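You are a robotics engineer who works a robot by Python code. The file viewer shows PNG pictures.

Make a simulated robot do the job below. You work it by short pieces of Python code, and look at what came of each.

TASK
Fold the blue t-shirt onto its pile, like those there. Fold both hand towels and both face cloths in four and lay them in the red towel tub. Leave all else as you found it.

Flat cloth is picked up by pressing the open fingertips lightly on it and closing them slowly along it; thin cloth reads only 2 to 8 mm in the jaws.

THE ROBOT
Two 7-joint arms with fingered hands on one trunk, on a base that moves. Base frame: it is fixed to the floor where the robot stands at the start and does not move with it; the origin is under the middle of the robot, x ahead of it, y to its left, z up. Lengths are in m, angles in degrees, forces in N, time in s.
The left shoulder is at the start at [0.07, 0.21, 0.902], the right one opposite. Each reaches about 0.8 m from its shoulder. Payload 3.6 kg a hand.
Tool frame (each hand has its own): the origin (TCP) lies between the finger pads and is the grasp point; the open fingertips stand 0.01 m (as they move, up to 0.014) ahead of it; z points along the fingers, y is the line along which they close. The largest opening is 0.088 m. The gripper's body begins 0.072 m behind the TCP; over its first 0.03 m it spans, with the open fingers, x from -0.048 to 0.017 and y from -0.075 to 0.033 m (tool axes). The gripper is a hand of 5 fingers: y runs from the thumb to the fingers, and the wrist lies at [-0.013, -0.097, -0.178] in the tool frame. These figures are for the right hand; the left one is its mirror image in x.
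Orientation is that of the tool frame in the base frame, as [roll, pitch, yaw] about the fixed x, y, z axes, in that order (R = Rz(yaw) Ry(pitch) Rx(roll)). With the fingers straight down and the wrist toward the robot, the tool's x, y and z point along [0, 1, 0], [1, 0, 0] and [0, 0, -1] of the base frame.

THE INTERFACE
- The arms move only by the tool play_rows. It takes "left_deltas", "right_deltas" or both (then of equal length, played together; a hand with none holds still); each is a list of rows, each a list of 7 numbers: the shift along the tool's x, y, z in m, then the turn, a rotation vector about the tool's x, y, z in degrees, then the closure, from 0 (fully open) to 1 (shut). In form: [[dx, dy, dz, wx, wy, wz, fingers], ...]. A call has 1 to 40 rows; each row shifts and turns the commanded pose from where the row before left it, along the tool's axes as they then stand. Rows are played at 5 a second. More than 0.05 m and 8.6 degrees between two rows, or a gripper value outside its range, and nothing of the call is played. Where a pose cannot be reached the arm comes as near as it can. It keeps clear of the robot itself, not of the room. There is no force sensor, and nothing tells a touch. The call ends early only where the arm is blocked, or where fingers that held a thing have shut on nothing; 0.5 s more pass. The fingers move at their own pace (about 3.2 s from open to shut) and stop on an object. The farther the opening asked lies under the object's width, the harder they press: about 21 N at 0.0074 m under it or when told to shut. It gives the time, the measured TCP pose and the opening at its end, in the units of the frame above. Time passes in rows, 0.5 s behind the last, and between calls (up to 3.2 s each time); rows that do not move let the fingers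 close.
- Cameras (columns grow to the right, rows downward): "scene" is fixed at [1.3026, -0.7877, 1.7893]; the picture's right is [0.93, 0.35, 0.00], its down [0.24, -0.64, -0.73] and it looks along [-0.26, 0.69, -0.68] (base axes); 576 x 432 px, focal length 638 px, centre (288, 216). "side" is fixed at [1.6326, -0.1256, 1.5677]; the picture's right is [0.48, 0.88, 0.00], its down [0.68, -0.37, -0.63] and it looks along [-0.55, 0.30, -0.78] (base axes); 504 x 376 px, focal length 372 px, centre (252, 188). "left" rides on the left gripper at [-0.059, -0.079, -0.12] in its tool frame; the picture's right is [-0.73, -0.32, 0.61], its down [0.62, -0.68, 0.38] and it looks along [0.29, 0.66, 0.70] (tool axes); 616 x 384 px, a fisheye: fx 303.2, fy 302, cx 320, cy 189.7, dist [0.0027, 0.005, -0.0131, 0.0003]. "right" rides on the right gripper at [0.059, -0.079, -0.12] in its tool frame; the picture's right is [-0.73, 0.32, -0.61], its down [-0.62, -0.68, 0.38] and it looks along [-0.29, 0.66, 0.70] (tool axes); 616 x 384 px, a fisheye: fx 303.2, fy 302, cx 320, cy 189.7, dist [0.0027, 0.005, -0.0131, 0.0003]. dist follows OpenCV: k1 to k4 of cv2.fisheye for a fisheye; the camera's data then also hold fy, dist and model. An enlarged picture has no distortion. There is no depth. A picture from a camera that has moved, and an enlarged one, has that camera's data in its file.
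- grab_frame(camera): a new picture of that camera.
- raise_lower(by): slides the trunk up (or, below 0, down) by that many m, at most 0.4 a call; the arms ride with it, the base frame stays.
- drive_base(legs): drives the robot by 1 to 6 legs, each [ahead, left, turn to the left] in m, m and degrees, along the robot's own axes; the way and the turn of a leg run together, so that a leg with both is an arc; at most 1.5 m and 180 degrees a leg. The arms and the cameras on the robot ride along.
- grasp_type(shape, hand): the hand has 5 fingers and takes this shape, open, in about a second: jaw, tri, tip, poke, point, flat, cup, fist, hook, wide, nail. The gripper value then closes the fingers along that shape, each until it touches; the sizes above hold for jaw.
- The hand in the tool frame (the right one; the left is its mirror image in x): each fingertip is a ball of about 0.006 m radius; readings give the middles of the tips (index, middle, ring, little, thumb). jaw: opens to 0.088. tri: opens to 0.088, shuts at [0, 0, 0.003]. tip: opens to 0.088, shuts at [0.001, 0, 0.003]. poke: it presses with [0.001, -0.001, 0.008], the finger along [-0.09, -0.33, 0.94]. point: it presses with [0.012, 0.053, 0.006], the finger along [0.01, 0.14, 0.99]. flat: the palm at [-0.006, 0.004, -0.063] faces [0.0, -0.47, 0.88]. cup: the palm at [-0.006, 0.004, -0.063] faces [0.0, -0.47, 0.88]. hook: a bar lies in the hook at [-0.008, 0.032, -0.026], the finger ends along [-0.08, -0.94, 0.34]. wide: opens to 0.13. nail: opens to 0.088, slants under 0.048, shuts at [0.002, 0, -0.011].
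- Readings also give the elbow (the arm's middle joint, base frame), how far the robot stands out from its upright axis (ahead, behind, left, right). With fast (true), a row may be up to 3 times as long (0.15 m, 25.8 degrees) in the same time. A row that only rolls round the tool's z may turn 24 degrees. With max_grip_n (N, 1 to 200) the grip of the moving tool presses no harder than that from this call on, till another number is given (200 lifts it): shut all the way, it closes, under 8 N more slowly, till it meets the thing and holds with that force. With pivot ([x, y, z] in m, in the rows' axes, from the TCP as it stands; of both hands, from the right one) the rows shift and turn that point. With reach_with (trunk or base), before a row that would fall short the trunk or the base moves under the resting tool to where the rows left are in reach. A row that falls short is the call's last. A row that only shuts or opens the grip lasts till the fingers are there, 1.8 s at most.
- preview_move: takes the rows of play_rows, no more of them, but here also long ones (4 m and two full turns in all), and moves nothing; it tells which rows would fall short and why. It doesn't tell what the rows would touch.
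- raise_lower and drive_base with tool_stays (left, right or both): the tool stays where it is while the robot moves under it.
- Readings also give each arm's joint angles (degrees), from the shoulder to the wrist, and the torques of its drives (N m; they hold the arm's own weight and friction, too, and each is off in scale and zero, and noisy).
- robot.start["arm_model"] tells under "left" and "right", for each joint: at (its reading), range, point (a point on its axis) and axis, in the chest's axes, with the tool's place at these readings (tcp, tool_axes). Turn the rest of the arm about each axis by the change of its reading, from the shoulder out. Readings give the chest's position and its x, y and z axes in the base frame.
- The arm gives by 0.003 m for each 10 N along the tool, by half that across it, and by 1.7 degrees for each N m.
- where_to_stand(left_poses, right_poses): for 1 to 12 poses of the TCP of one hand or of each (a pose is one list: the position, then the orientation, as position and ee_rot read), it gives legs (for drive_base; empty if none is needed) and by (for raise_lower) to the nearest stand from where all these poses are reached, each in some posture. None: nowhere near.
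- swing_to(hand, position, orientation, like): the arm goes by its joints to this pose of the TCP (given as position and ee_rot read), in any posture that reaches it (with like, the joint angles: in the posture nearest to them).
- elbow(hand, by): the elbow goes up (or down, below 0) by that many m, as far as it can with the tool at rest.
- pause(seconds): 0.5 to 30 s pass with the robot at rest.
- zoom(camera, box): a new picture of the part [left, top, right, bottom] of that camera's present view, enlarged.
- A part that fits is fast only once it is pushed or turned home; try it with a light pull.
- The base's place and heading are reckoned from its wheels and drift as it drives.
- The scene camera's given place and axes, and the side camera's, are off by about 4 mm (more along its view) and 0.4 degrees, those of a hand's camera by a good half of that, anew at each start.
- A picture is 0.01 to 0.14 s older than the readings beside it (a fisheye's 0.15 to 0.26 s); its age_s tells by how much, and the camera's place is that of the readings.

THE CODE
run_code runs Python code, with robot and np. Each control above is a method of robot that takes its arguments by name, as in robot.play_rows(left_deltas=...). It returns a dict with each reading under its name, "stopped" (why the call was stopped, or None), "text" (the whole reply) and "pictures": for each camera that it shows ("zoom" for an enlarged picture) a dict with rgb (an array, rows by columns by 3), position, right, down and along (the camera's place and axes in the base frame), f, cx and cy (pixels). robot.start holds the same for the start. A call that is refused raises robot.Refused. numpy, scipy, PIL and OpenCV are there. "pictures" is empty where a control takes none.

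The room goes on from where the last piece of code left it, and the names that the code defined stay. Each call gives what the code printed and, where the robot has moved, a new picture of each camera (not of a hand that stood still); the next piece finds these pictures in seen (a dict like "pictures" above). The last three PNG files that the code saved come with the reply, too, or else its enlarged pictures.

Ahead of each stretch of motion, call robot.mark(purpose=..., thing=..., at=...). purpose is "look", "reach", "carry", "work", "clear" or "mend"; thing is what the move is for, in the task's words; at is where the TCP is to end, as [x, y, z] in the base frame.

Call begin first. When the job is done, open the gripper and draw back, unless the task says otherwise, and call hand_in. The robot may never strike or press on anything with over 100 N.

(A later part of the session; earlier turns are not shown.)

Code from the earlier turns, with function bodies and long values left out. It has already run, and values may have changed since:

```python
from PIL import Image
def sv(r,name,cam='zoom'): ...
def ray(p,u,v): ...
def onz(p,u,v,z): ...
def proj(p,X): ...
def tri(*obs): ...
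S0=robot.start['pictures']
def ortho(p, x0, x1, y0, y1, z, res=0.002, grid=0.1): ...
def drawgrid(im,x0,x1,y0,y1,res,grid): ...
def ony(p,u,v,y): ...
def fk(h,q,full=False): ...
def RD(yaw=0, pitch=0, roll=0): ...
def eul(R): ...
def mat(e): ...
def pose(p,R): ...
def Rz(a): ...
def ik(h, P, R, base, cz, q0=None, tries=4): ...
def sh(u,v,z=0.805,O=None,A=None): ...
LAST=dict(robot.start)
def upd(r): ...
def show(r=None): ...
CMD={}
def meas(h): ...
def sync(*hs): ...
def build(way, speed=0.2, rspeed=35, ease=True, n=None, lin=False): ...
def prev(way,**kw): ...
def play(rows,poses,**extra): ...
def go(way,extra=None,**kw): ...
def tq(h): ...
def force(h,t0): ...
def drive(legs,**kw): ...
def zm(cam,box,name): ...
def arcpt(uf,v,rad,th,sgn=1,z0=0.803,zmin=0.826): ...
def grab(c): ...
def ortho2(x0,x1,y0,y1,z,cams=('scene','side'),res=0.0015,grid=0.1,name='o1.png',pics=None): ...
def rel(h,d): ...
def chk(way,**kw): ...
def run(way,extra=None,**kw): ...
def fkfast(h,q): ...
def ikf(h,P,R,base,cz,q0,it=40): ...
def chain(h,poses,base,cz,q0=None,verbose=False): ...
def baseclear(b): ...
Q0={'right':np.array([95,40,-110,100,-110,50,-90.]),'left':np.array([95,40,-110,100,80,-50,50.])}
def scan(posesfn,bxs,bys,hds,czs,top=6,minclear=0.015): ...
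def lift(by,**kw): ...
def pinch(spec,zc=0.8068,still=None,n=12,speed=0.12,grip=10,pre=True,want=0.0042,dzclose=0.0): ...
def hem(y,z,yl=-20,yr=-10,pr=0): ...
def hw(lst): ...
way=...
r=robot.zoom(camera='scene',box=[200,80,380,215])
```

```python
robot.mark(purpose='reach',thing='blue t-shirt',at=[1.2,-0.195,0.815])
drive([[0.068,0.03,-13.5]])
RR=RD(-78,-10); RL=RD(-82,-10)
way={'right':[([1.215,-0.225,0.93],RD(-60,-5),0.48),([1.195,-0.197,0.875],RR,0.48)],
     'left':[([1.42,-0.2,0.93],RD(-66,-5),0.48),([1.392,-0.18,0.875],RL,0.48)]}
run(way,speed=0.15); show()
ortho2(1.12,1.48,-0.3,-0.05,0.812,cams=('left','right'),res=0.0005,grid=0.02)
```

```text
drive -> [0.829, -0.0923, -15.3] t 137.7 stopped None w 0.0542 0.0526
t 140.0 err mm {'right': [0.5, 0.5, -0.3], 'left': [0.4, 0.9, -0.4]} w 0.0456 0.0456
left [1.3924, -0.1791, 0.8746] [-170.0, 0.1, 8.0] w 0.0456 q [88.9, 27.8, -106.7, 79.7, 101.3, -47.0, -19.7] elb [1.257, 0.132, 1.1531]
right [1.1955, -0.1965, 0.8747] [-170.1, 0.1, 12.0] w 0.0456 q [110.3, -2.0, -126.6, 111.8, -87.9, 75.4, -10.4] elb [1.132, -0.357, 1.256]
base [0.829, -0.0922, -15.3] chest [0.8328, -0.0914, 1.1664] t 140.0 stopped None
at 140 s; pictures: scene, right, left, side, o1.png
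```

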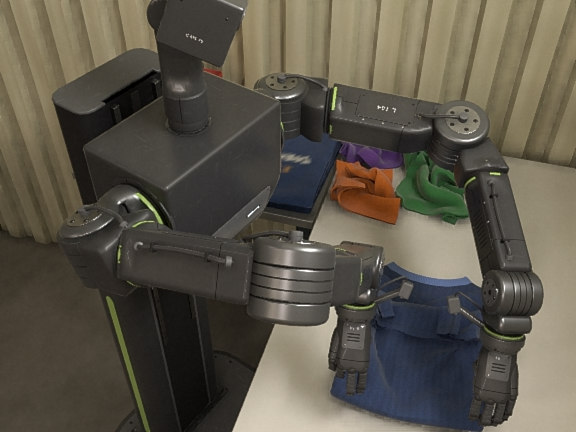

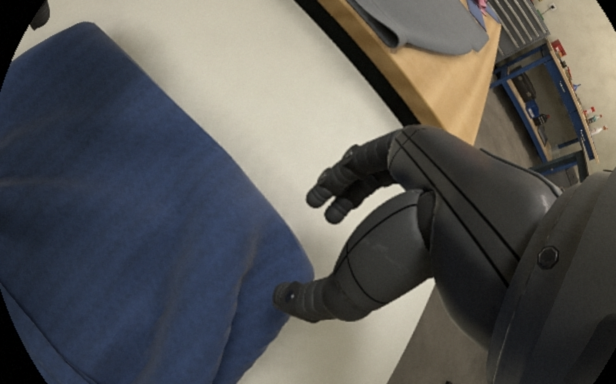

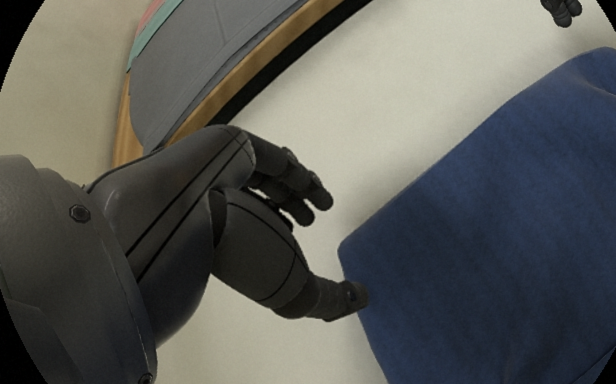

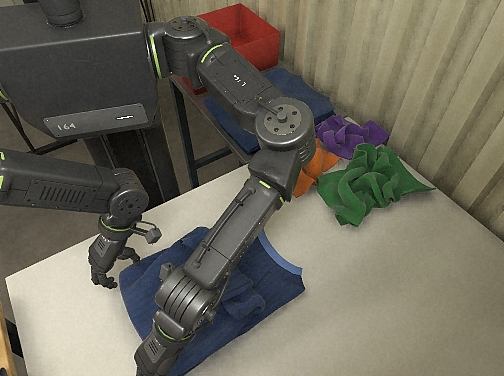

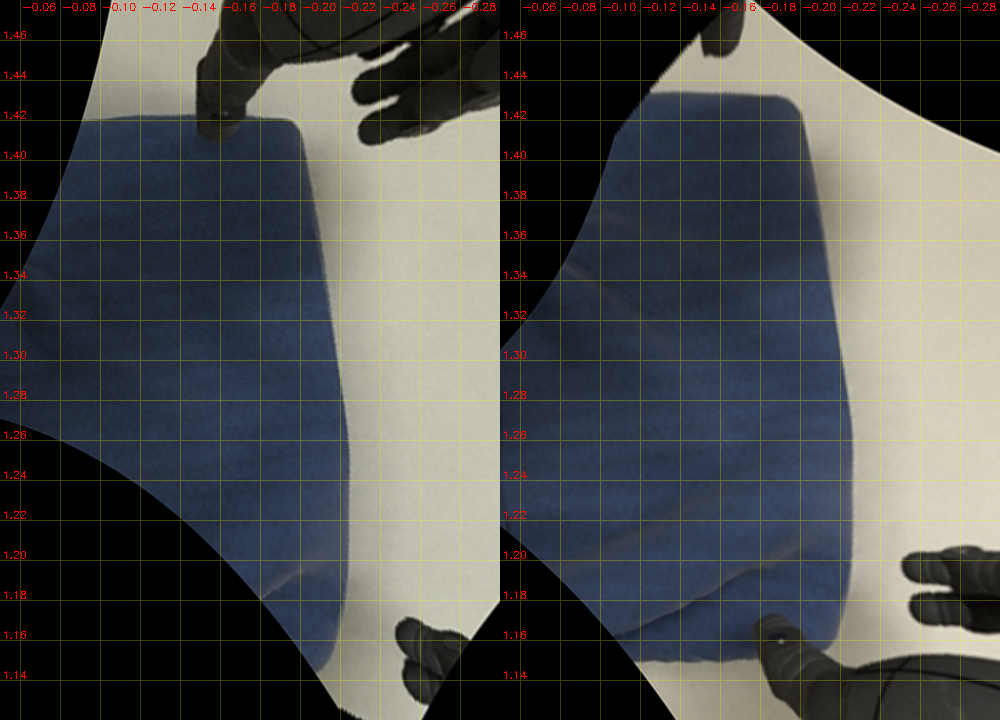

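```python
pinch({'left':([1.381,-0.187],RL),'right':([1.190,-0.206],RR)},zc={'left':0.811,'right':0.811},still={'left':-0.6,'right':-0.6},grip=14)
zm('left',[220,150,420,340],'z1.png'); zm('right',[220,150,420,340],'z2.png')
```

```text
t 141.6 err mm {'left': [0.8, 0.4, -0.3], 'right': [0.2, -0.1, -0.3]} w 0.0456 0.0456
t 142.8 err mm {'left': [0.2, -0.6, 3.6], 'right': [0.4, -1.0, 3.5]} w 0.0456 0.046
press {'left': array([ 1.2, -0.7,  6.7]), 'right': array([ 0.8, -0.9, 11.7])}
t 147.2 err mm {'left': [0.1, -1.7, 2.7], 'right': [0.8, -1.7, 2.5]} w 0.0133 0.0097
closed {'left': array([ 0.2, -2. ,  5.2]), 'right': array([ 1.2, -1.3,  7.6])}
left [1.3795, -0.1777, 0.8137] [[-0.0042, 0.012, 0.0032], [0.0103, 0.0135, 0.0022], [0.0239, 0.0095, 0.0007], [0.0352, 0.0099, -0.0105], [-0.0006, -0.005, 0.0]]
right [1.1885, -0.1968, 0.8135] [[0.0061, 0.0094, 0.0026], [-0.0071, 0.0111, 0.0022], [-0.0211, -0.003, -0.0549], [-0.0308, -0.004, -0.059], [0.0014, -0.008, 0.0007]]
at 147 s; pictures: scene, right, left, side, z1.png, z2.png
```

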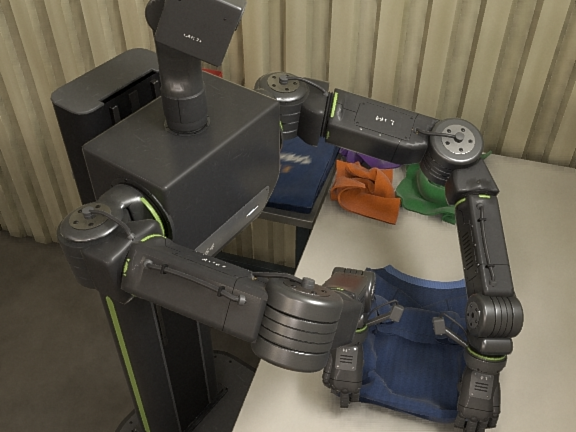

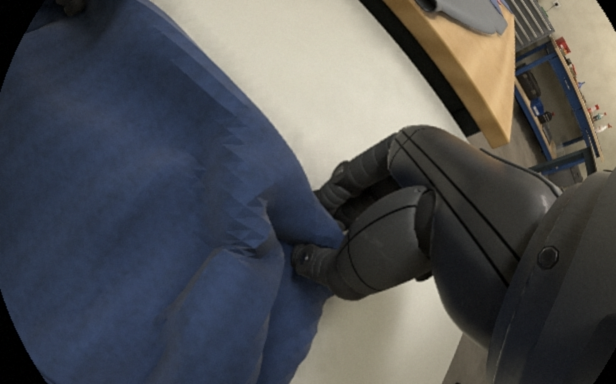

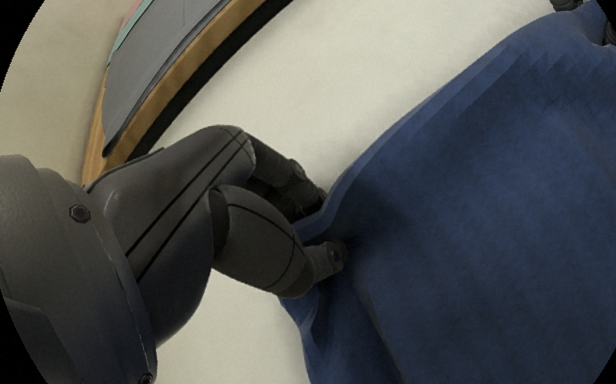

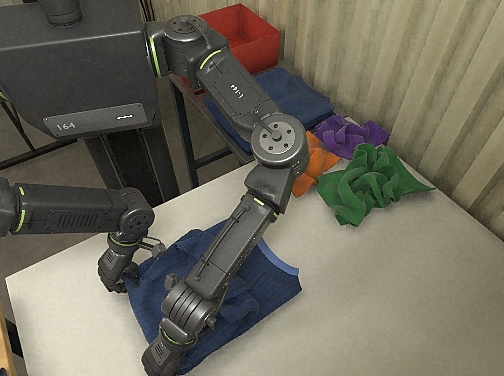

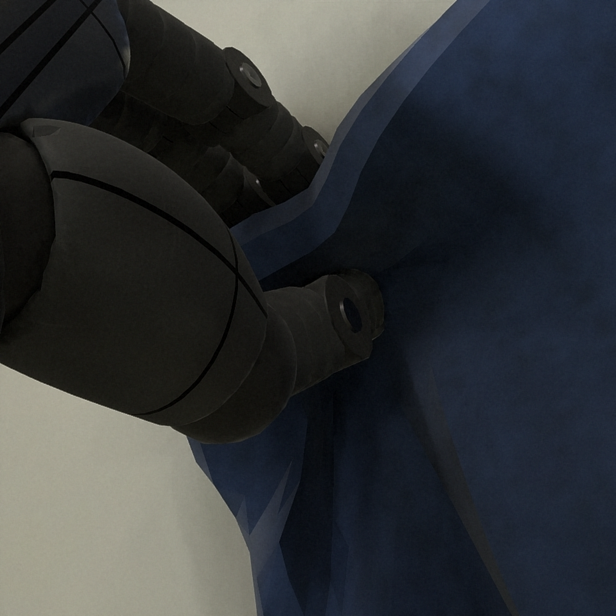

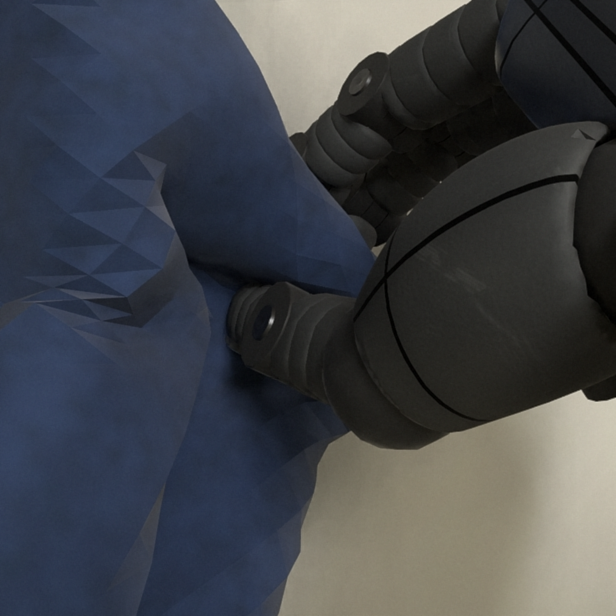

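```python
robot.mark(purpose='carry',thing='blue t-shirt',at=[1.19,-0.19,1.22])
way={'left':[(rel('left',[0.001,0.0,0.05]),None,None),(rel('left',[0.003,0.0,0.24]),RD(-80,-8),None)],
     'right':[(rel('right',[0,0.0,0.05]),None,None),(rel('right',[-0.001,0.0,0.24]),RD(-74,-8),None)]}
run(way,speed=0.12)
r=lift(0.16); show()
```

```text
t 150.3 err mm {'left': [0.6, 0.8, -0.6], 'right': [0.7, 0.1, -0.5]} w 0.0113 0.009
trunk -> [0.8334, -0.0913, 1.3254] t 153.0 stopped None w 0.0113 0.009
left [1.3835, -0.1756, 1.209] [-172.0, 0.0, 10.2] w 0.0113 q [106.0, 32.2, -100.1, 86.5, 109.7, -61.1, -13.1] elb [1.245, 0.157, 1.397]
right [1.1884, -0.195, 1.2096] [-172.1, 0.0, 16.0] w 0.009 q [143.5, 0.5, -121.2, 115.5, -59.9, 75.5, -31.6] elb [1.034, -0.343, 1.563]
base [0.829, -0.0922, -15.3] chest [0.8334, -0.0913, 1.3254] t 153.0 stopped None
at 153 s; pictures: scene, right, left, side
```

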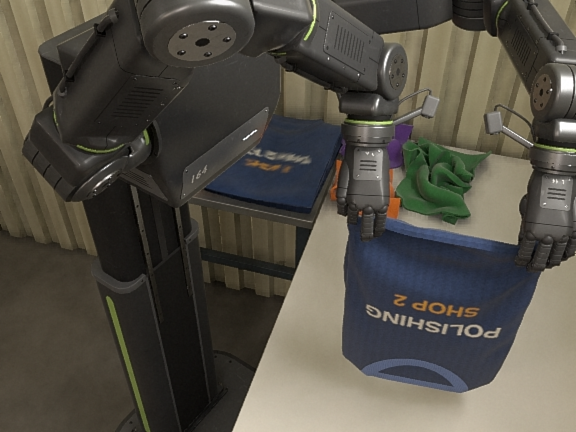

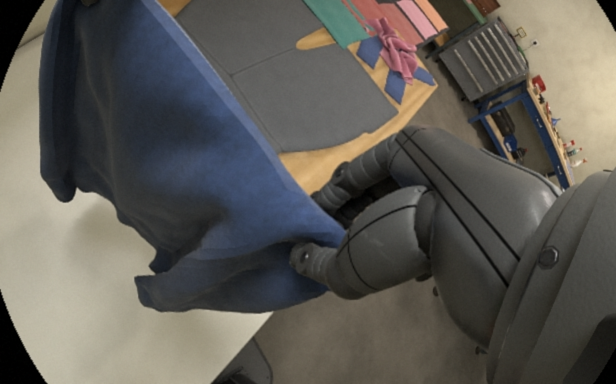

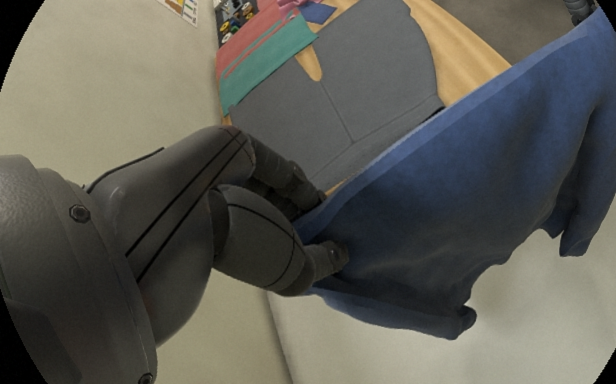

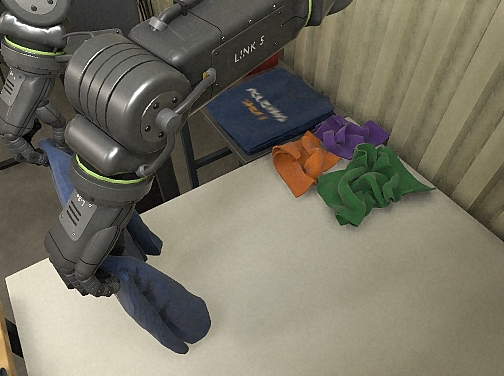

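```python
PH=dict(seen)
ZW1=zm('right',[300,0,460,120],'z1.png'); ZW2=zm('left',[200,0,360,130],'z2.png'); zm('side',[40,130,240,370],'z3.png')
```

```text
at 154 s; pictures: z1.png, z2.png, z3.png
```

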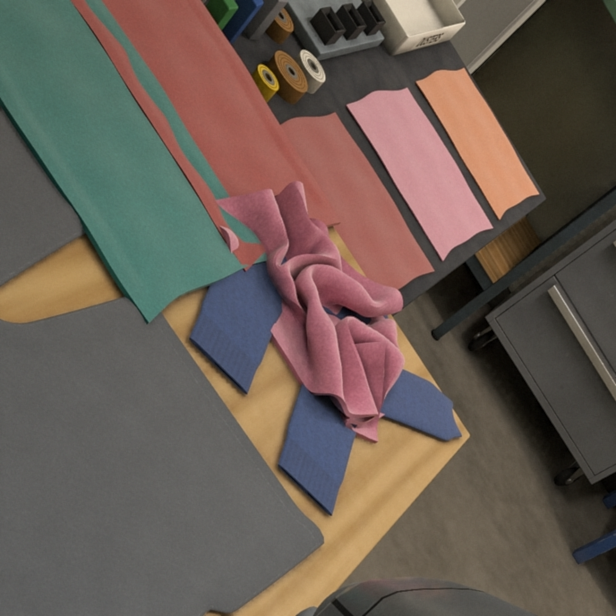

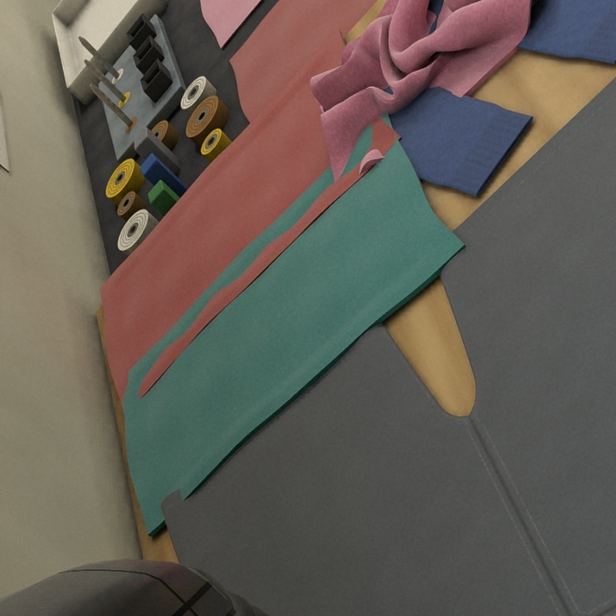

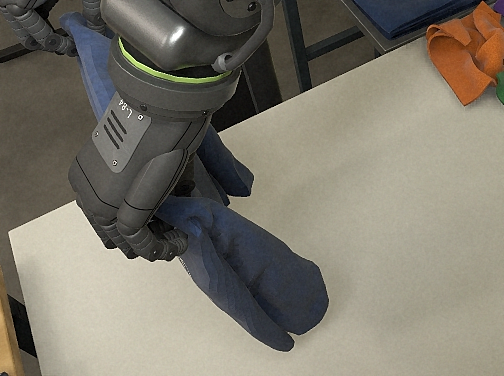

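```python
def arcleg(b0,b1):
    th=np.radians(b1[2]-b0[2]); d=Rz(b0[2])[:2,:2].T@(np.array(b1[:2])-np.array(b0[:2]))
    V=np.eye(2) if abs(th)<1e-6 else np.array([[np.sin(th),-(1-np.cos(th))],[1-np.cos(th),np.sin(th)]])/th
    v=np.linalg.solve(V,d); return [float(v[0]),float(v[1]),float(b1[2]-b0[2])]
def legclear(b0,leg):
    c=9
    for s in np.linspace(0.02,1,40):
        th=np.radians(leg[2]*s); V=np.eye(2) if abs(th)<1e-6 else np.array([[np.sin(th),-(1-np.cos(th))],[1-np.cos(th),np.sin(th)]])/th
        p=np.array(b0[:2])+Rz(b0[2])[:2,:2]@V@(np.array(leg[:2])*s); c=min(c,baseclear(np.r_[p,b0[2]+leg[2]*s]))
    return round(float(c),3)
def route(*pts):
    b=list(LAST['robot x, y, heading']); legs=[]
    for p in pts:
        l=arcleg(b,p); print('leg',np.round(l,3),'clear',legclear(b,l)); legs.append(l); b=p
    return legs
legs=route([0.765,-0.125,10],[0.765,-0.125,88])
def pair(mid,ang,half,yl,yr,pitch):
    d=np.array([np.cos(np.radians(ang)),np.sin(np.radians(ang)),0])*half
    return (np.array(mid)+d,RD(yl,pitch),None),(np.array(mid)-d,RD(yr,pitch),None)
def pw(lst):
    t=[pair(*a) for a in lst]; return {'left':[x[0] for x in t],'right':[x[1] for x in t]}
HALF=np.linalg.norm(CMD['left'][0]-CMD['right'][0])/2; print(HALF)
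b=LAST['robot x, y, heading']
def r2w(x,y,z,b=None):
    b=b or LAST['robot x, y, heading']; return np.r_[np.array(b[:2])+Rz(b[2])[:2,:2]@np.array([x,y]),z]
way=pw([(r2w(0.50,0.0,1.23),5.7+38,HALF,-80+38,-74+36,8),(r2w(0.56,-0.04,1.25),5.7+76.3,HALF,-80+74,-74+74,30)])
for h in way: chain(h,[(p,R) for p,R,g in way[h]],b,1.325,verbose=True)
print(chk(way)[0])
for bb,cz,seq in [([0.765,-0.125,88],1.325,[(0.815,0.51,1.19,35),(0.822,0.44,1.10,30),(0.828,0.38,1.03,25)]),([0.75,-0.28,88],1.325,[(0.828,0.38,1.03,25),(0.835,0.3,0.94,25),(0.84,0.24,0.86,25)]),([0.75,-0.25,88],1.25,[(0.828,0.38,1.03,25),(0.835,0.3,0.94,25),(0.84,0.24,0.86,25)]),([0.765,-0.125,88],1.325,[(0.835,0.3,0.94,10),(0.84,0.24,0.86,0)]),([0.765,-0.125,88],1.2,[(0.835,0.3,0.94,10),(0.84,0.24,0.86,0)])]:
    w=pw([([x,y,z],185.3,HALF,97,103,p) for x,y,z,p in seq]); print(bb,cz,baseclear(np.array(bb)))
    for h in w: chain(h,[(p,R) for p,R,g in w[h]],bb,cz,Q0[h],verbose=True)
```

```text
leg [-0.063 -0.036 25.3  ] clear 0.032
leg [ 0.  0. 78.] clear 0.051
0.09803153829253117
left [ 1.382 -0.156  1.23 ] mg 32 [ 115.   43. -109.  111.   73.  -49.   52.] elbow [1.22 0.21 1.42]
left [ 1.372 -0.181  1.25 ] mg 10 [ 137.   13. -133.  120.   50.  -71.  128.] elbow [1.18 0.08 1.53]
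right [ 1.24  -0.292  1.23 ] mg 14 [ 147.   15. -131.  128.  -97.   67.  -55.] elbow [ 1.   -0.42  1.57]
right [ 1.345 -0.376  1.25 ] mg 18 [ 109.   55. -107.  122. -146.   51. -101.] elbow [ 0.96 -0.59  1.38]
True
[0.765, -0.125, 88] 1.325 0.050788794795138675
left [0.717 0.501 1.19 ] mg 7 [ 115.   18. -130.  106.   30.  -74.  122.] elbow [0.49 0.23 1.44]
left [0.724 0.431 1.1  ] mg 1 [ 112.   11. -138.  115.   29.  -80.  138.] elbow [0.53 0.24 1.42]
left [0.73  0.371 1.03 ] mg -9 [ 106.    2. -144.  118.   30.  -81.  150.] elbow [0.57 0.25 1.39]
right [0.913 0.519 1.19 ] mg 2 [  73.   46.  -77.  104. -162.   47. -114.] elbow [1.19 0.16 1.26]
right [0.92  0.449 1.1  ] mg -14 [  36.   43.  -46.  116. -164.   54. -132.] elbow [1.18 0.09 1.14]
right [0.926 0.389 1.03 ] mg -23 [   9.   31.  -26.  121. -164.   56. -153.] elbow [1.13 0.   1.06]
[0.75, -0.28, 88] 1.325 0.033494527182862915
left [0.73  0.371 1.03 ] mg 13 [  84.   15. -114.   83.   18.  -68.  109.] elbow [0.5  0.1  1.28]
left [0.737 0.291 0.94 ] mg 3 [  68.   16. -112.   88.    3.  -78.  114.] elbow [0.49 0.07 1.2 ]
left [0.742 0.231 0.86 ] mg 13 [ 23.  14. -68.  84. -36. -68.  89.] elbow [ 0.5  -0.07  1.05]
right [0.926 0.389 1.03 ] mg 4 [  51.   36.  -62.   83. -160.   36. -134.] elbow [ 1.13 -0.01  1.17]
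right [0.933 0.309 0.94 ] mg -10 [  16.   24.  -27.   92. -164.   35. -162.] elbow [ 1.08 -0.12  1.06]
right [0.938 0.249 0.86 ] mg -14 [   1.   18.  -19.   89. -164.   23. -172.] elbow [ 1.05 -0.19  1.03]
[0.75, -0.25, 88] 1.25 0.034541512083937936
left [0.73  0.371 1.03 ] mg 11 [ 104.   14. -126.   97.   33.  -70.  118.] elbow [0.5  0.13 1.31]
left [0.737 0.291 0.94 ] mg 0 [  97.    7. -136.  105.   26.  -81.  137.] elbow [0.54 0.13 1.27]
left [0.742 0.231 0.86 ] mg -31 [  84.    3. -139.  104.   18.  -81.  143.] elbow [0.55 0.13 1.19]
right [0.926 0.389 1.03 ] mg 8 [  73.   47.  -85.   99. -156.   42. -116.] elbow [1.17 0.02 1.18]
right [0.933 0.309 0.94 ] mg -9 [  17.   34.  -30.  110. -164.   48. -151.] elbow [ 1.13 -0.09  1.01]
right [0.938 0.249 0.86 ] mg -14 [  -5.   21.  -14.  110. -164.   38. -172.] elbow [ 1.07 -0.19  0.96]
[0.765, -0.125, 88] 1.325 0.050788794795138675
left [0.737 0.291 0.94 ] mg -5 [  92.    4. -141.  118.   30.  -81.  149.] elbow [0.56 0.26 1.31]
left [0.742 0.231 0.86 ] mg -2 [  74.    9. -136.  111.   23.  -81.  141.] elbow [0.54 0.24 1.22]
right [0.933 0.309 0.94 ] mg -36 [  39.   56.  -79.  123. -164.   56. -108.] elbow [1.22 0.06 1.18]
right [0.938 0.249 0.86 ] mg -34 [  12.   49.  -59.  117. -164.   56. -124.] elbow [ 1.2  -0.01  1.11]
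[0.765, -0.125, 88] 1.2 0.050788794795138675
left [0.737 0.291 0.94 ] mg 7 [ 119.    3. -138.  132.   48.  -74.  150.] elbow [0.57 0.23 1.33]
left [0.742 0.231 0.86 ] mg 4 [ 103.    2. -139.  130.   43.  -77.  153.] elbow [0.58 0.25 1.25]
right [0.933 0.309 0.94 ] mg 7 [  82.   61. -105.  137. -157.   63. -100.] elbow [1.24 0.1  1.17]
right [0.938 0.249 0.86 ] mg 3 [  64.   61. -101.  137. -161.   65. -102.] elbow [1.24 0.08 1.12]
at 154 s; pictures: scene, side
```

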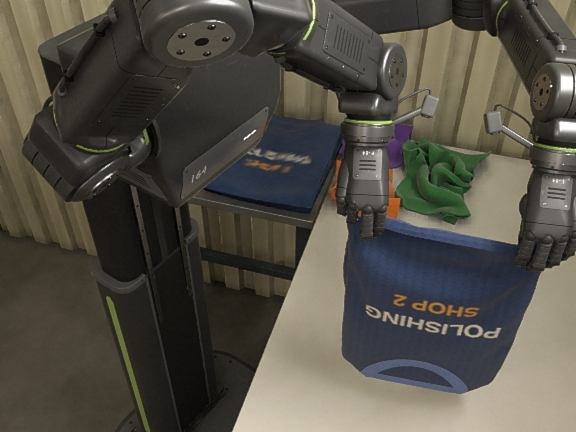

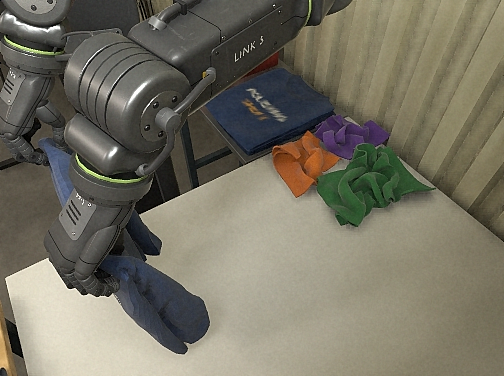

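```python
for seq in ([(0.815,0.515,1.19,25),(0.822,0.44,1.10,15),(0.828,0.38,1.03,8),(0.835,0.3,0.94,0),(0.84,0.235,0.86,0)],):
    w=pw([([x,y,z],185.3,HALF,95,99,p) for x,y,z,p in seq])
    scan({h:[(p,R) for p,R,g in w[h]] for h in w},(0.7,0.74,0.78),(-0.13,-0.17,-0.21),(75,83,90,97),(1.08,1.16,1.24),top=10)
```

```text
(14, [14, 17], 0.7, -0.21, 90, 1.16, 0.08)
   (13, [18, 13], 0.7, -0.21, 90, 1.08, 0.08)
   (13, [13, 17], 0.74, -0.21, 90, 1.16, 0.041)
   (12, [18, 12], 0.74, -0.21, 90, 1.08, 0.041)
   (12, [15, 12], 0.74, -0.21, 97, 1.16, 0.025)
   (12, [12, 18], 0.7, -0.21, 83, 1.16, 0.1)
   (12, [12, 13], 0.7, -0.21, 97, 1.16, 0.064)
   (11, [11, 21], 0.74, -0.21, 83, 1.16, 0.06)
   (11, [11, 14], 0.78, -0.21, 83, 1.08, 0.021)
   (11, [11, 14], 0.7, -0.17, 83, 1.16, 0.105)
at 154 s; pictures: none, as the robot has not moved
```

```python
robot.mark(purpose='carry',thing='blue t-shirt',at=[0.73,0.5,1.2])
way=pw([(r2w(0.51,0.0,1.235),5.7+38,HALF,-80+38,-74+35,5),(r2w(0.58,-0.06,1.25),5.7+77.3,HALF,-80+73,-74+71,20)])
run(way,speed=0.15,rspeed=30)
legs=route([0.75,-0.14,15],[0.72,-0.20,87])
drive(legs)
r=lift(-0.17,tool_stays='both'); show()
```

```text
t 158.8 err mm {'left': [-0.8, 0.2, 1.0], 'right': [-1.5, 0.1, 0.7]} w 0.0113 0.0074
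leg [-0.08  -0.049 30.3  ] clear 0.032
leg [-0.07  -0.015 72.   ] clear 0.061
drive -> [0.7217, -0.2001, 88.4] t 163.8 stopped None w 0.0113 0.0074
trunk -> [0.7224, -0.1951, 1.1549] t 167.0 stopped None w 0.0113 0.0074
left [0.7005, 0.3675, 1.2509] [160.2, 0.0, -173.2] w 0.0113 q [138.2, 19.6, -107.9, 94.2, 78.5, -76.9, 82.6] elb [0.442, 0.084, 1.371]
right [0.8949, 0.3904, 1.2507] [160.2, -0.2, -168.9] w 0.0074 q [141.2, 42.5, -117.0, 96.9, -91.2, 51.6, -133.4] elb [1.126, 0.024, 1.336]
base [0.7217, -0.2001, 88.4] chest [0.7224, -0.1951, 1.1549] t 167.0 stopped None
at 167 s; pictures: scene, right, left, side
```

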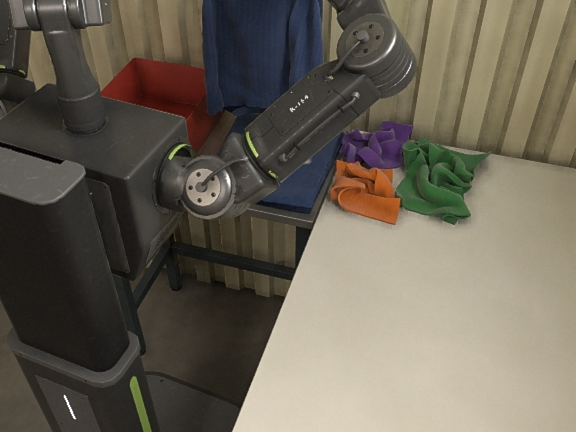

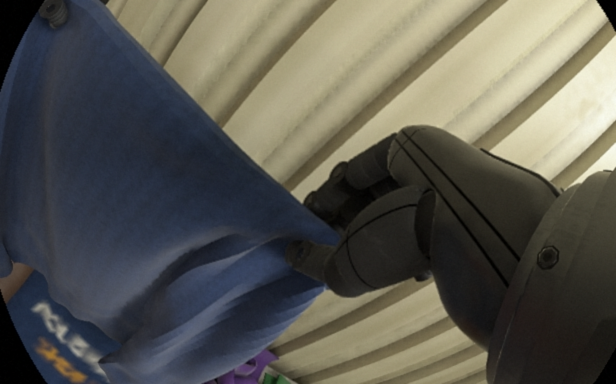

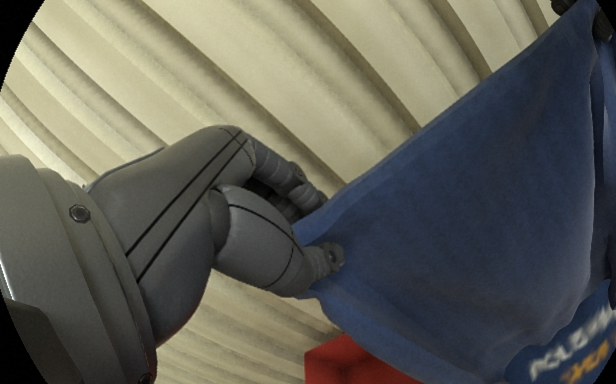

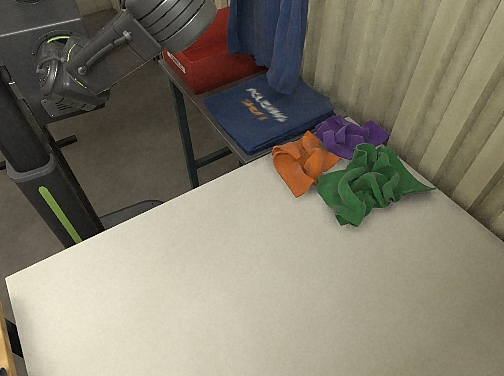

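```python
za=zm('scene',[180,0,350,140],'z1.png'); zb=zm('side',[205,0,345,125],'z2.png')
ims=[ortho(S0['side'],0.62,1.15,0.2,0.65,0.826,res=0.001,grid=0.05)]+[ortho(seen[c],0.62,1.15,0.2,0.65,0.826,res=0.001,grid=0.05) for c in ('left','right')]
Image.fromarray(np.hstack(ims)).save('o1.png')
print('tub far-left rim',onz(seen['left'],305,352,0.924),'far-right',onz(seen['left'],346,334,0.924))
```

```text
tub far-left rim [0.3522 0.5192 0.924 ] far-right [0.4591 0.5237 0.924 ]
at 167 s; pictures: z1.png, z2.png, o1.png
```

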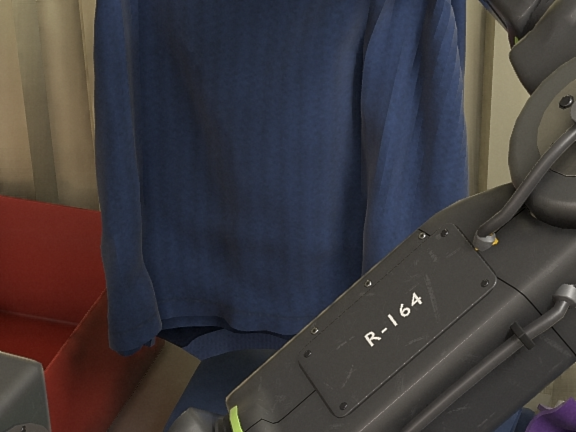

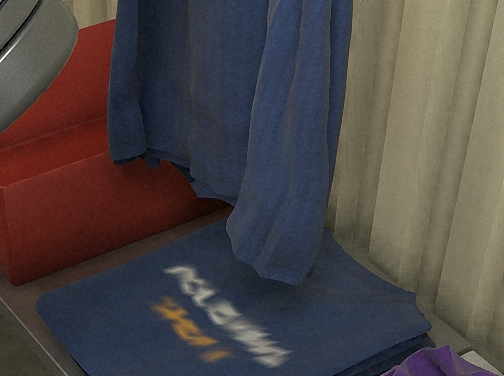

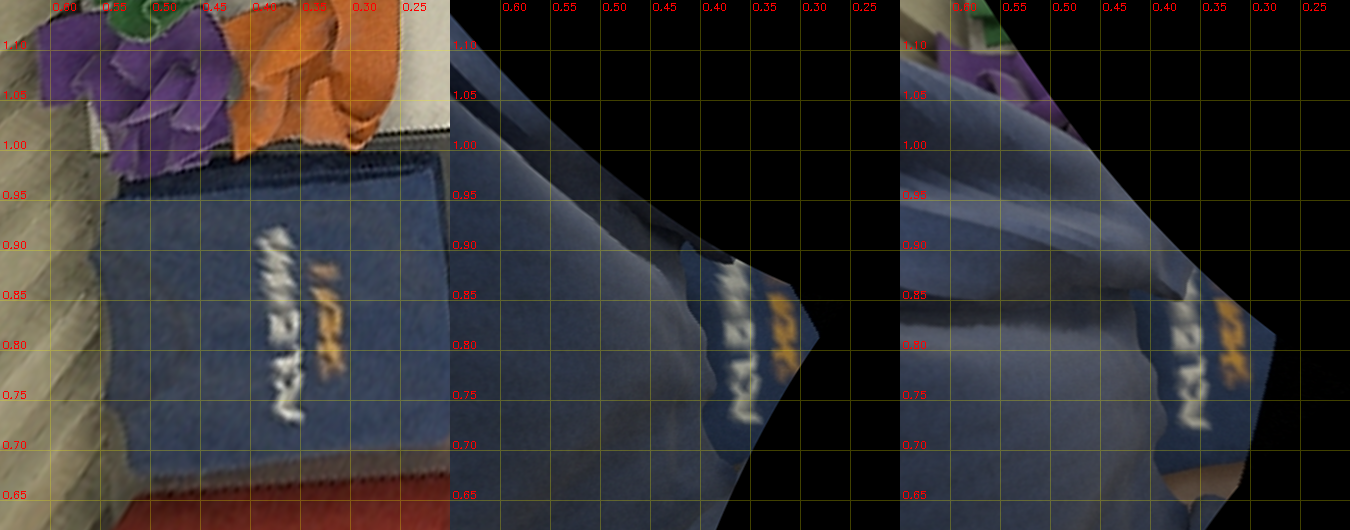

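```python
def lay(y,z,p): return ([0.821-0.093*(y-0.370),y,z],185.3,HALF+0.002,95,99,p)
robot.mark(purpose='carry',thing='blue t-shirt',at=[0.73,0.235,0.865])
run(pw([lay(0.47,1.235,22),lay(0.515,1.20,25)]),speed=0.1)
za=zm('scene',[180,0,380,170],'z1.png'); zb=zm('side',[205,0,365,145],'z2.png'); show()
```

```text
t 169.9 err mm {'left': [0.3, 0.6, -0.7], 'right': [0.6, -0.2, -0.5]} w 0.0113 0.0074
left [0.7082, 0.5064, 1.1993] [155.0, 0.0, -175.2] w 0.0113 q [123.7, 10.0, -114.6, 68.4, 68.4, -59.7, 75.2] elb [0.493, 0.139, 1.316]
right [0.9077, 0.524, 1.1995] [155.2, 0.0, -171.1] w 0.0074 q [123.2, 31.1, -116.5, 70.5, -95.4, 37.6, -140.4] elb [1.076, 0.1, 1.296]
base [0.7217, -0.2001, 88.4] chest [0.7224, -0.1942, 1.1553] t 169.9 stopped None
at 171 s; pictures: scene, right, left, side, z1.png, z2.png
```

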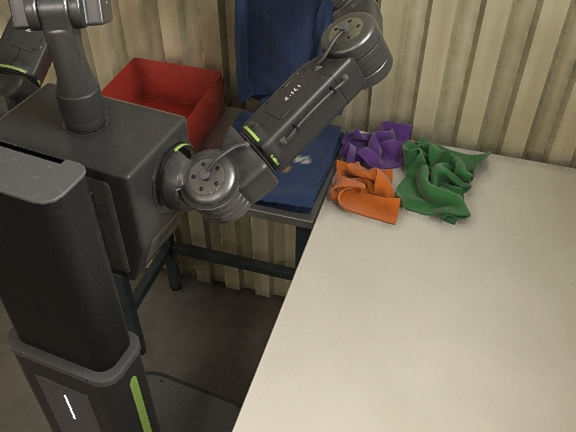

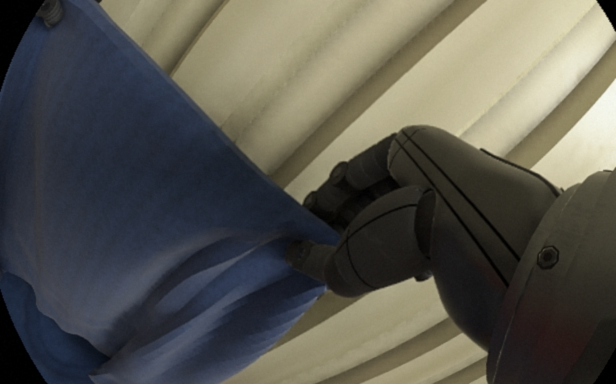

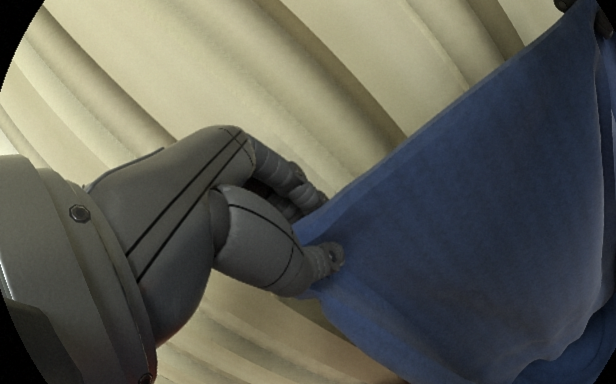

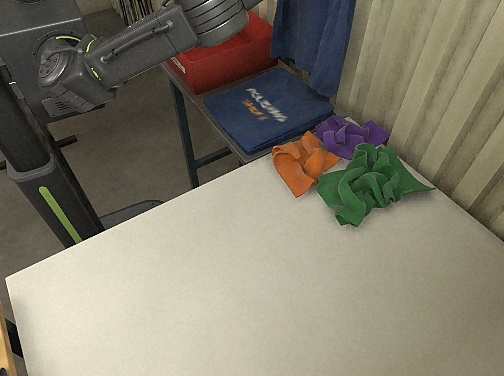

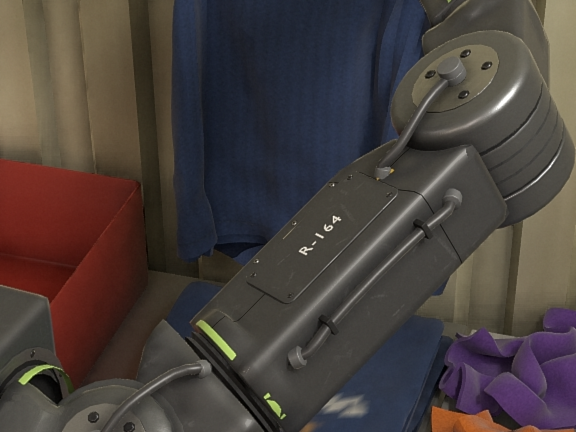

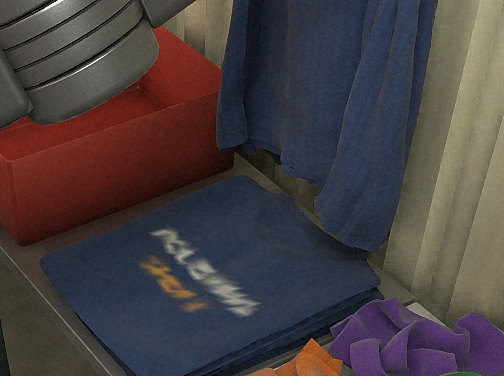

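```python
print(tri((za,182,258),(zb,219,148)),tri((za,215,252),(zb,247,146)))
run(pw([lay(0.515,1.175,25),lay(0.475,1.135,20),lay(0.43,1.085,14),lay(0.385,1.03,9)]),speed=0.08)
za=zm('scene',[180,30,380,220],'z1.png'); zb=zm('side',[195,20,365,170],'z2.png'); show()
```

```text
(array([0.6906, 0.4689, 0.893 ]), [0.0046, 0.0046]) (array([0.7152, 0.4938, 0.8963]), [0.0001, 0.0001])
t 174.6 err mm {'left': [-0.0, -0.8, -0.1], 'right': [0.7, -0.5, -0.1]} w 0.0113 0.007
left [0.72, 0.375, 1.0299] [170.9, 0.0, -175.3] w 0.0113 q [119.7, 16.0, -118.9, 101.5, 65.7, -66.6, 100.1] elb [0.46, 0.148, 1.293]
right [0.9199, 0.3937, 1.0299] [170.6, 0.2, -171.0] w 0.007 q [121.1, 47.0, -124.2, 106.4, -114.7, 44.6, -117.0] elb [1.147, 0.063, 1.259]
base [0.7217, -0.2001, 88.4] chest [0.7227, -0.1949, 1.1556] t 174.6 stopped None
at 175 s; pictures: scene, right, left, side, z1.png, z2.png
```

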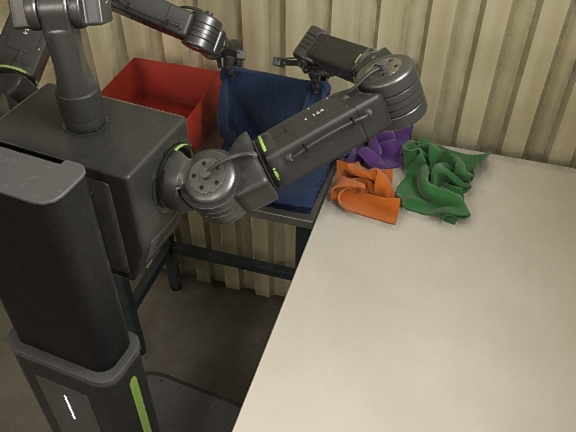

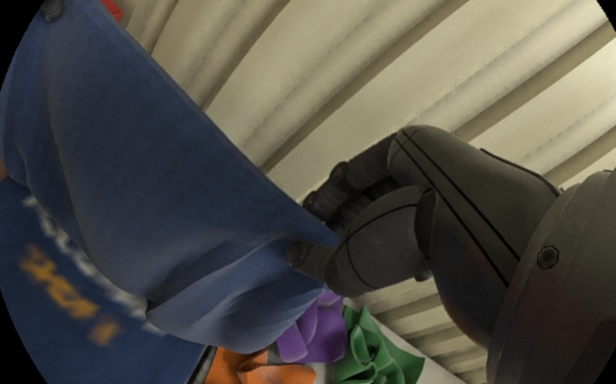

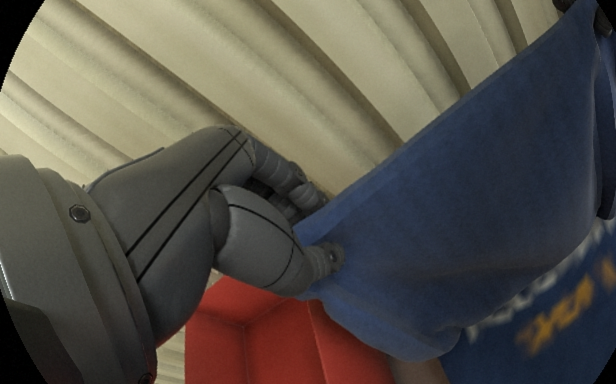

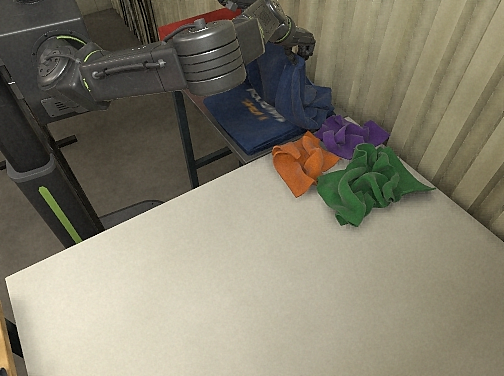

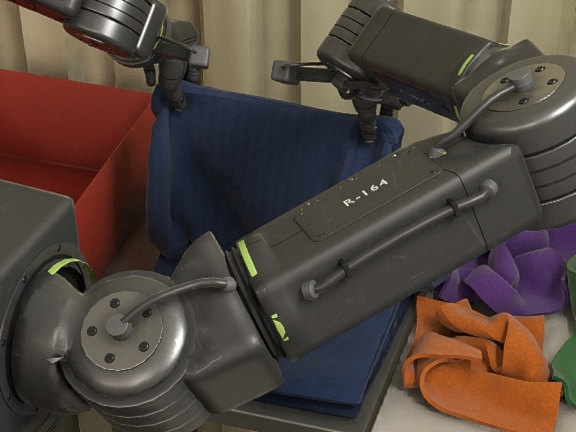

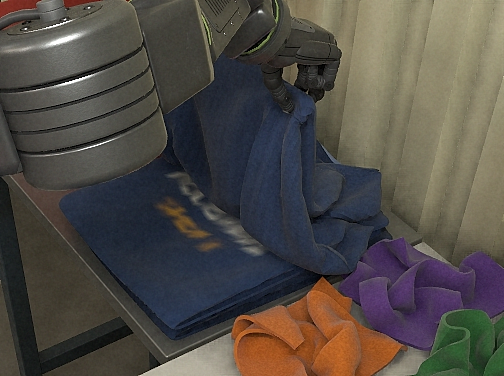

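```python
run(pw([lay(0.32,0.965,4),lay(0.265,0.905,3),lay(0.235,0.868,6)]),speed=0.08)
za=zm('scene',[180,70,380,240],'z1.png'); zb=zm('side',[185,30,365,180],'z2.png'); show()
ortho2(0.6,1.1,0.12,0.66,0.84,res=0.001,grid=0.05)
```

```text
t 178.4 err mm {'left': [0.1, -0.5, 0.5], 'right': [0.3, 0.3, 0.2]} w 0.0105 0.007
left [0.7341, 0.2253, 0.8685] [174.3, 0.2, -175.3] w 0.0105 q [104.7, 6.6, -127.1, 122.8, 46.4, -79.7, 135.8] elb [0.509, 0.179, 1.216]
right [0.9335, 0.2445, 0.8682] [173.8, -0.1, -171.3] w 0.007 q [94.0, 64.8, -121.9, 133.3, -156.2, 55.1, -95.2] elb [1.205, 0.012, 1.151]
base [0.7217, -0.2001, 88.4] chest [0.723, -0.1957, 1.1551] t 178.4 stopped None
at 179 s; pictures: scene, right, left, side, z1.png, z2.png, o1.png
```

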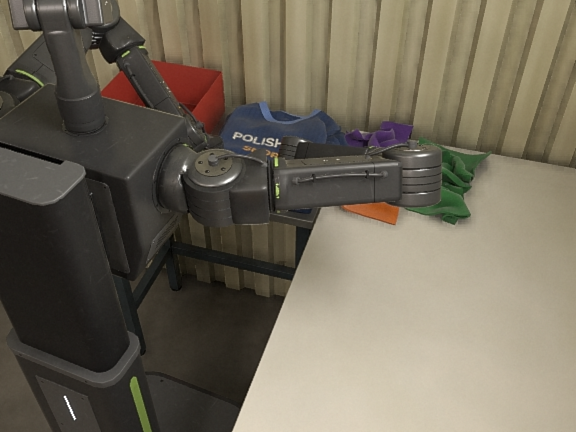

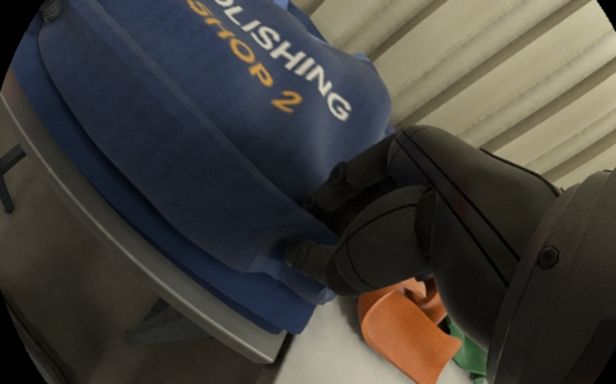

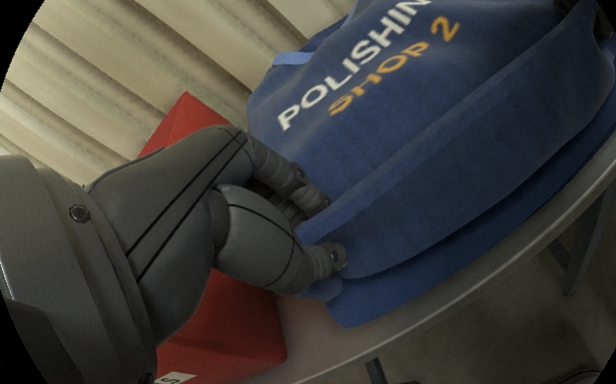

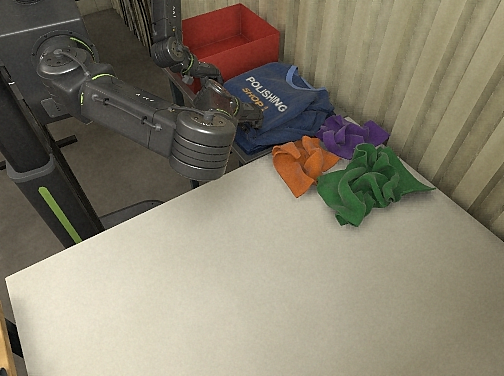

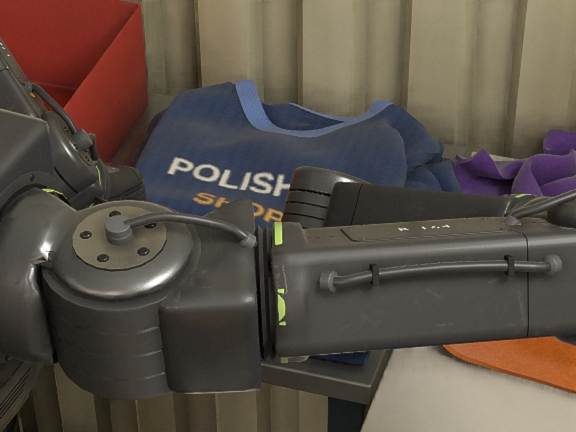

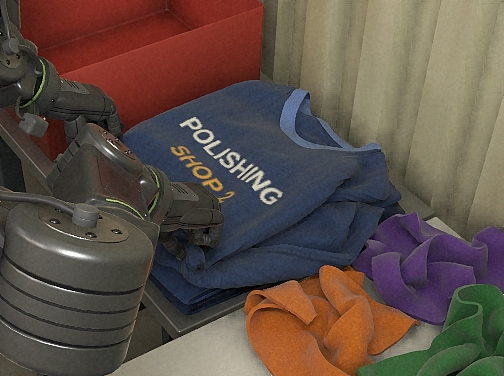

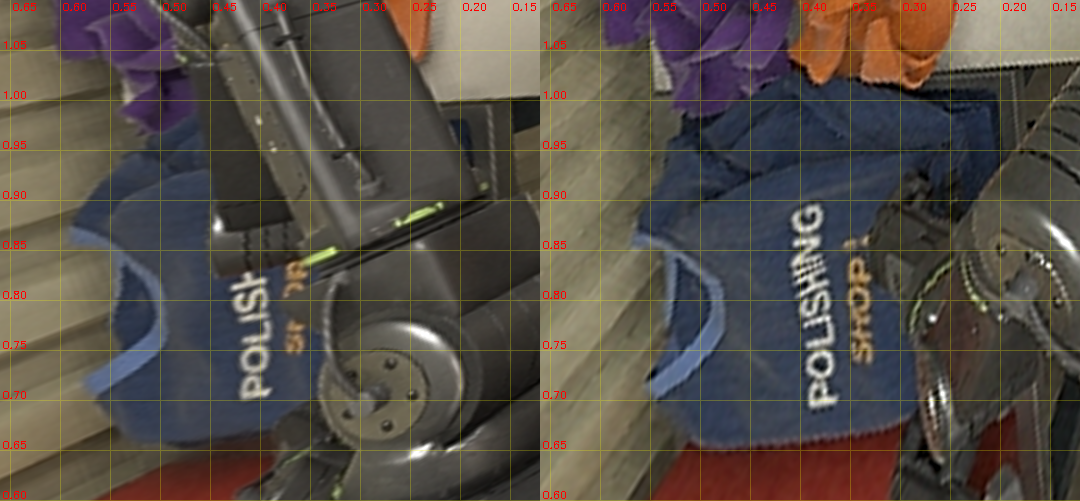

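```python
print('P',tri((za,174,158),(zb,194,119)))
print('H',tri((za,281,176),(zb,252,166)))
print('collar L tip',tri((za,243,82),(zb,300,90)))
print('collar R tip',tri((za,385,102),(zb,378,146)))
print('neck low',tri((za,300,137),(zb,296,143)))
zm('side',[250,60,345,150],'z1.png'); zm('right',[220,20,420,200],'z2.png'); zm('left',[230,0,430,160],'z3.png')
```

```text
P (array([0.7233, 0.3744, 0.8671]), [0.0058, 0.0058])
H (array([0.8244, 0.4017, 0.8519]), [0.007, 0.007])
collar L tip (array([0.7296, 0.5324, 0.862 ]), [0.0041, 0.0041])
collar R tip (array([0.8786, 0.553 , 0.8597]), [0.004, 0.004])
neck low (array([0.8169, 0.4708, 0.8542]), [0.0043, 0.0043])
at 179 s; pictures: z1.png, z2.png, z3.png
```

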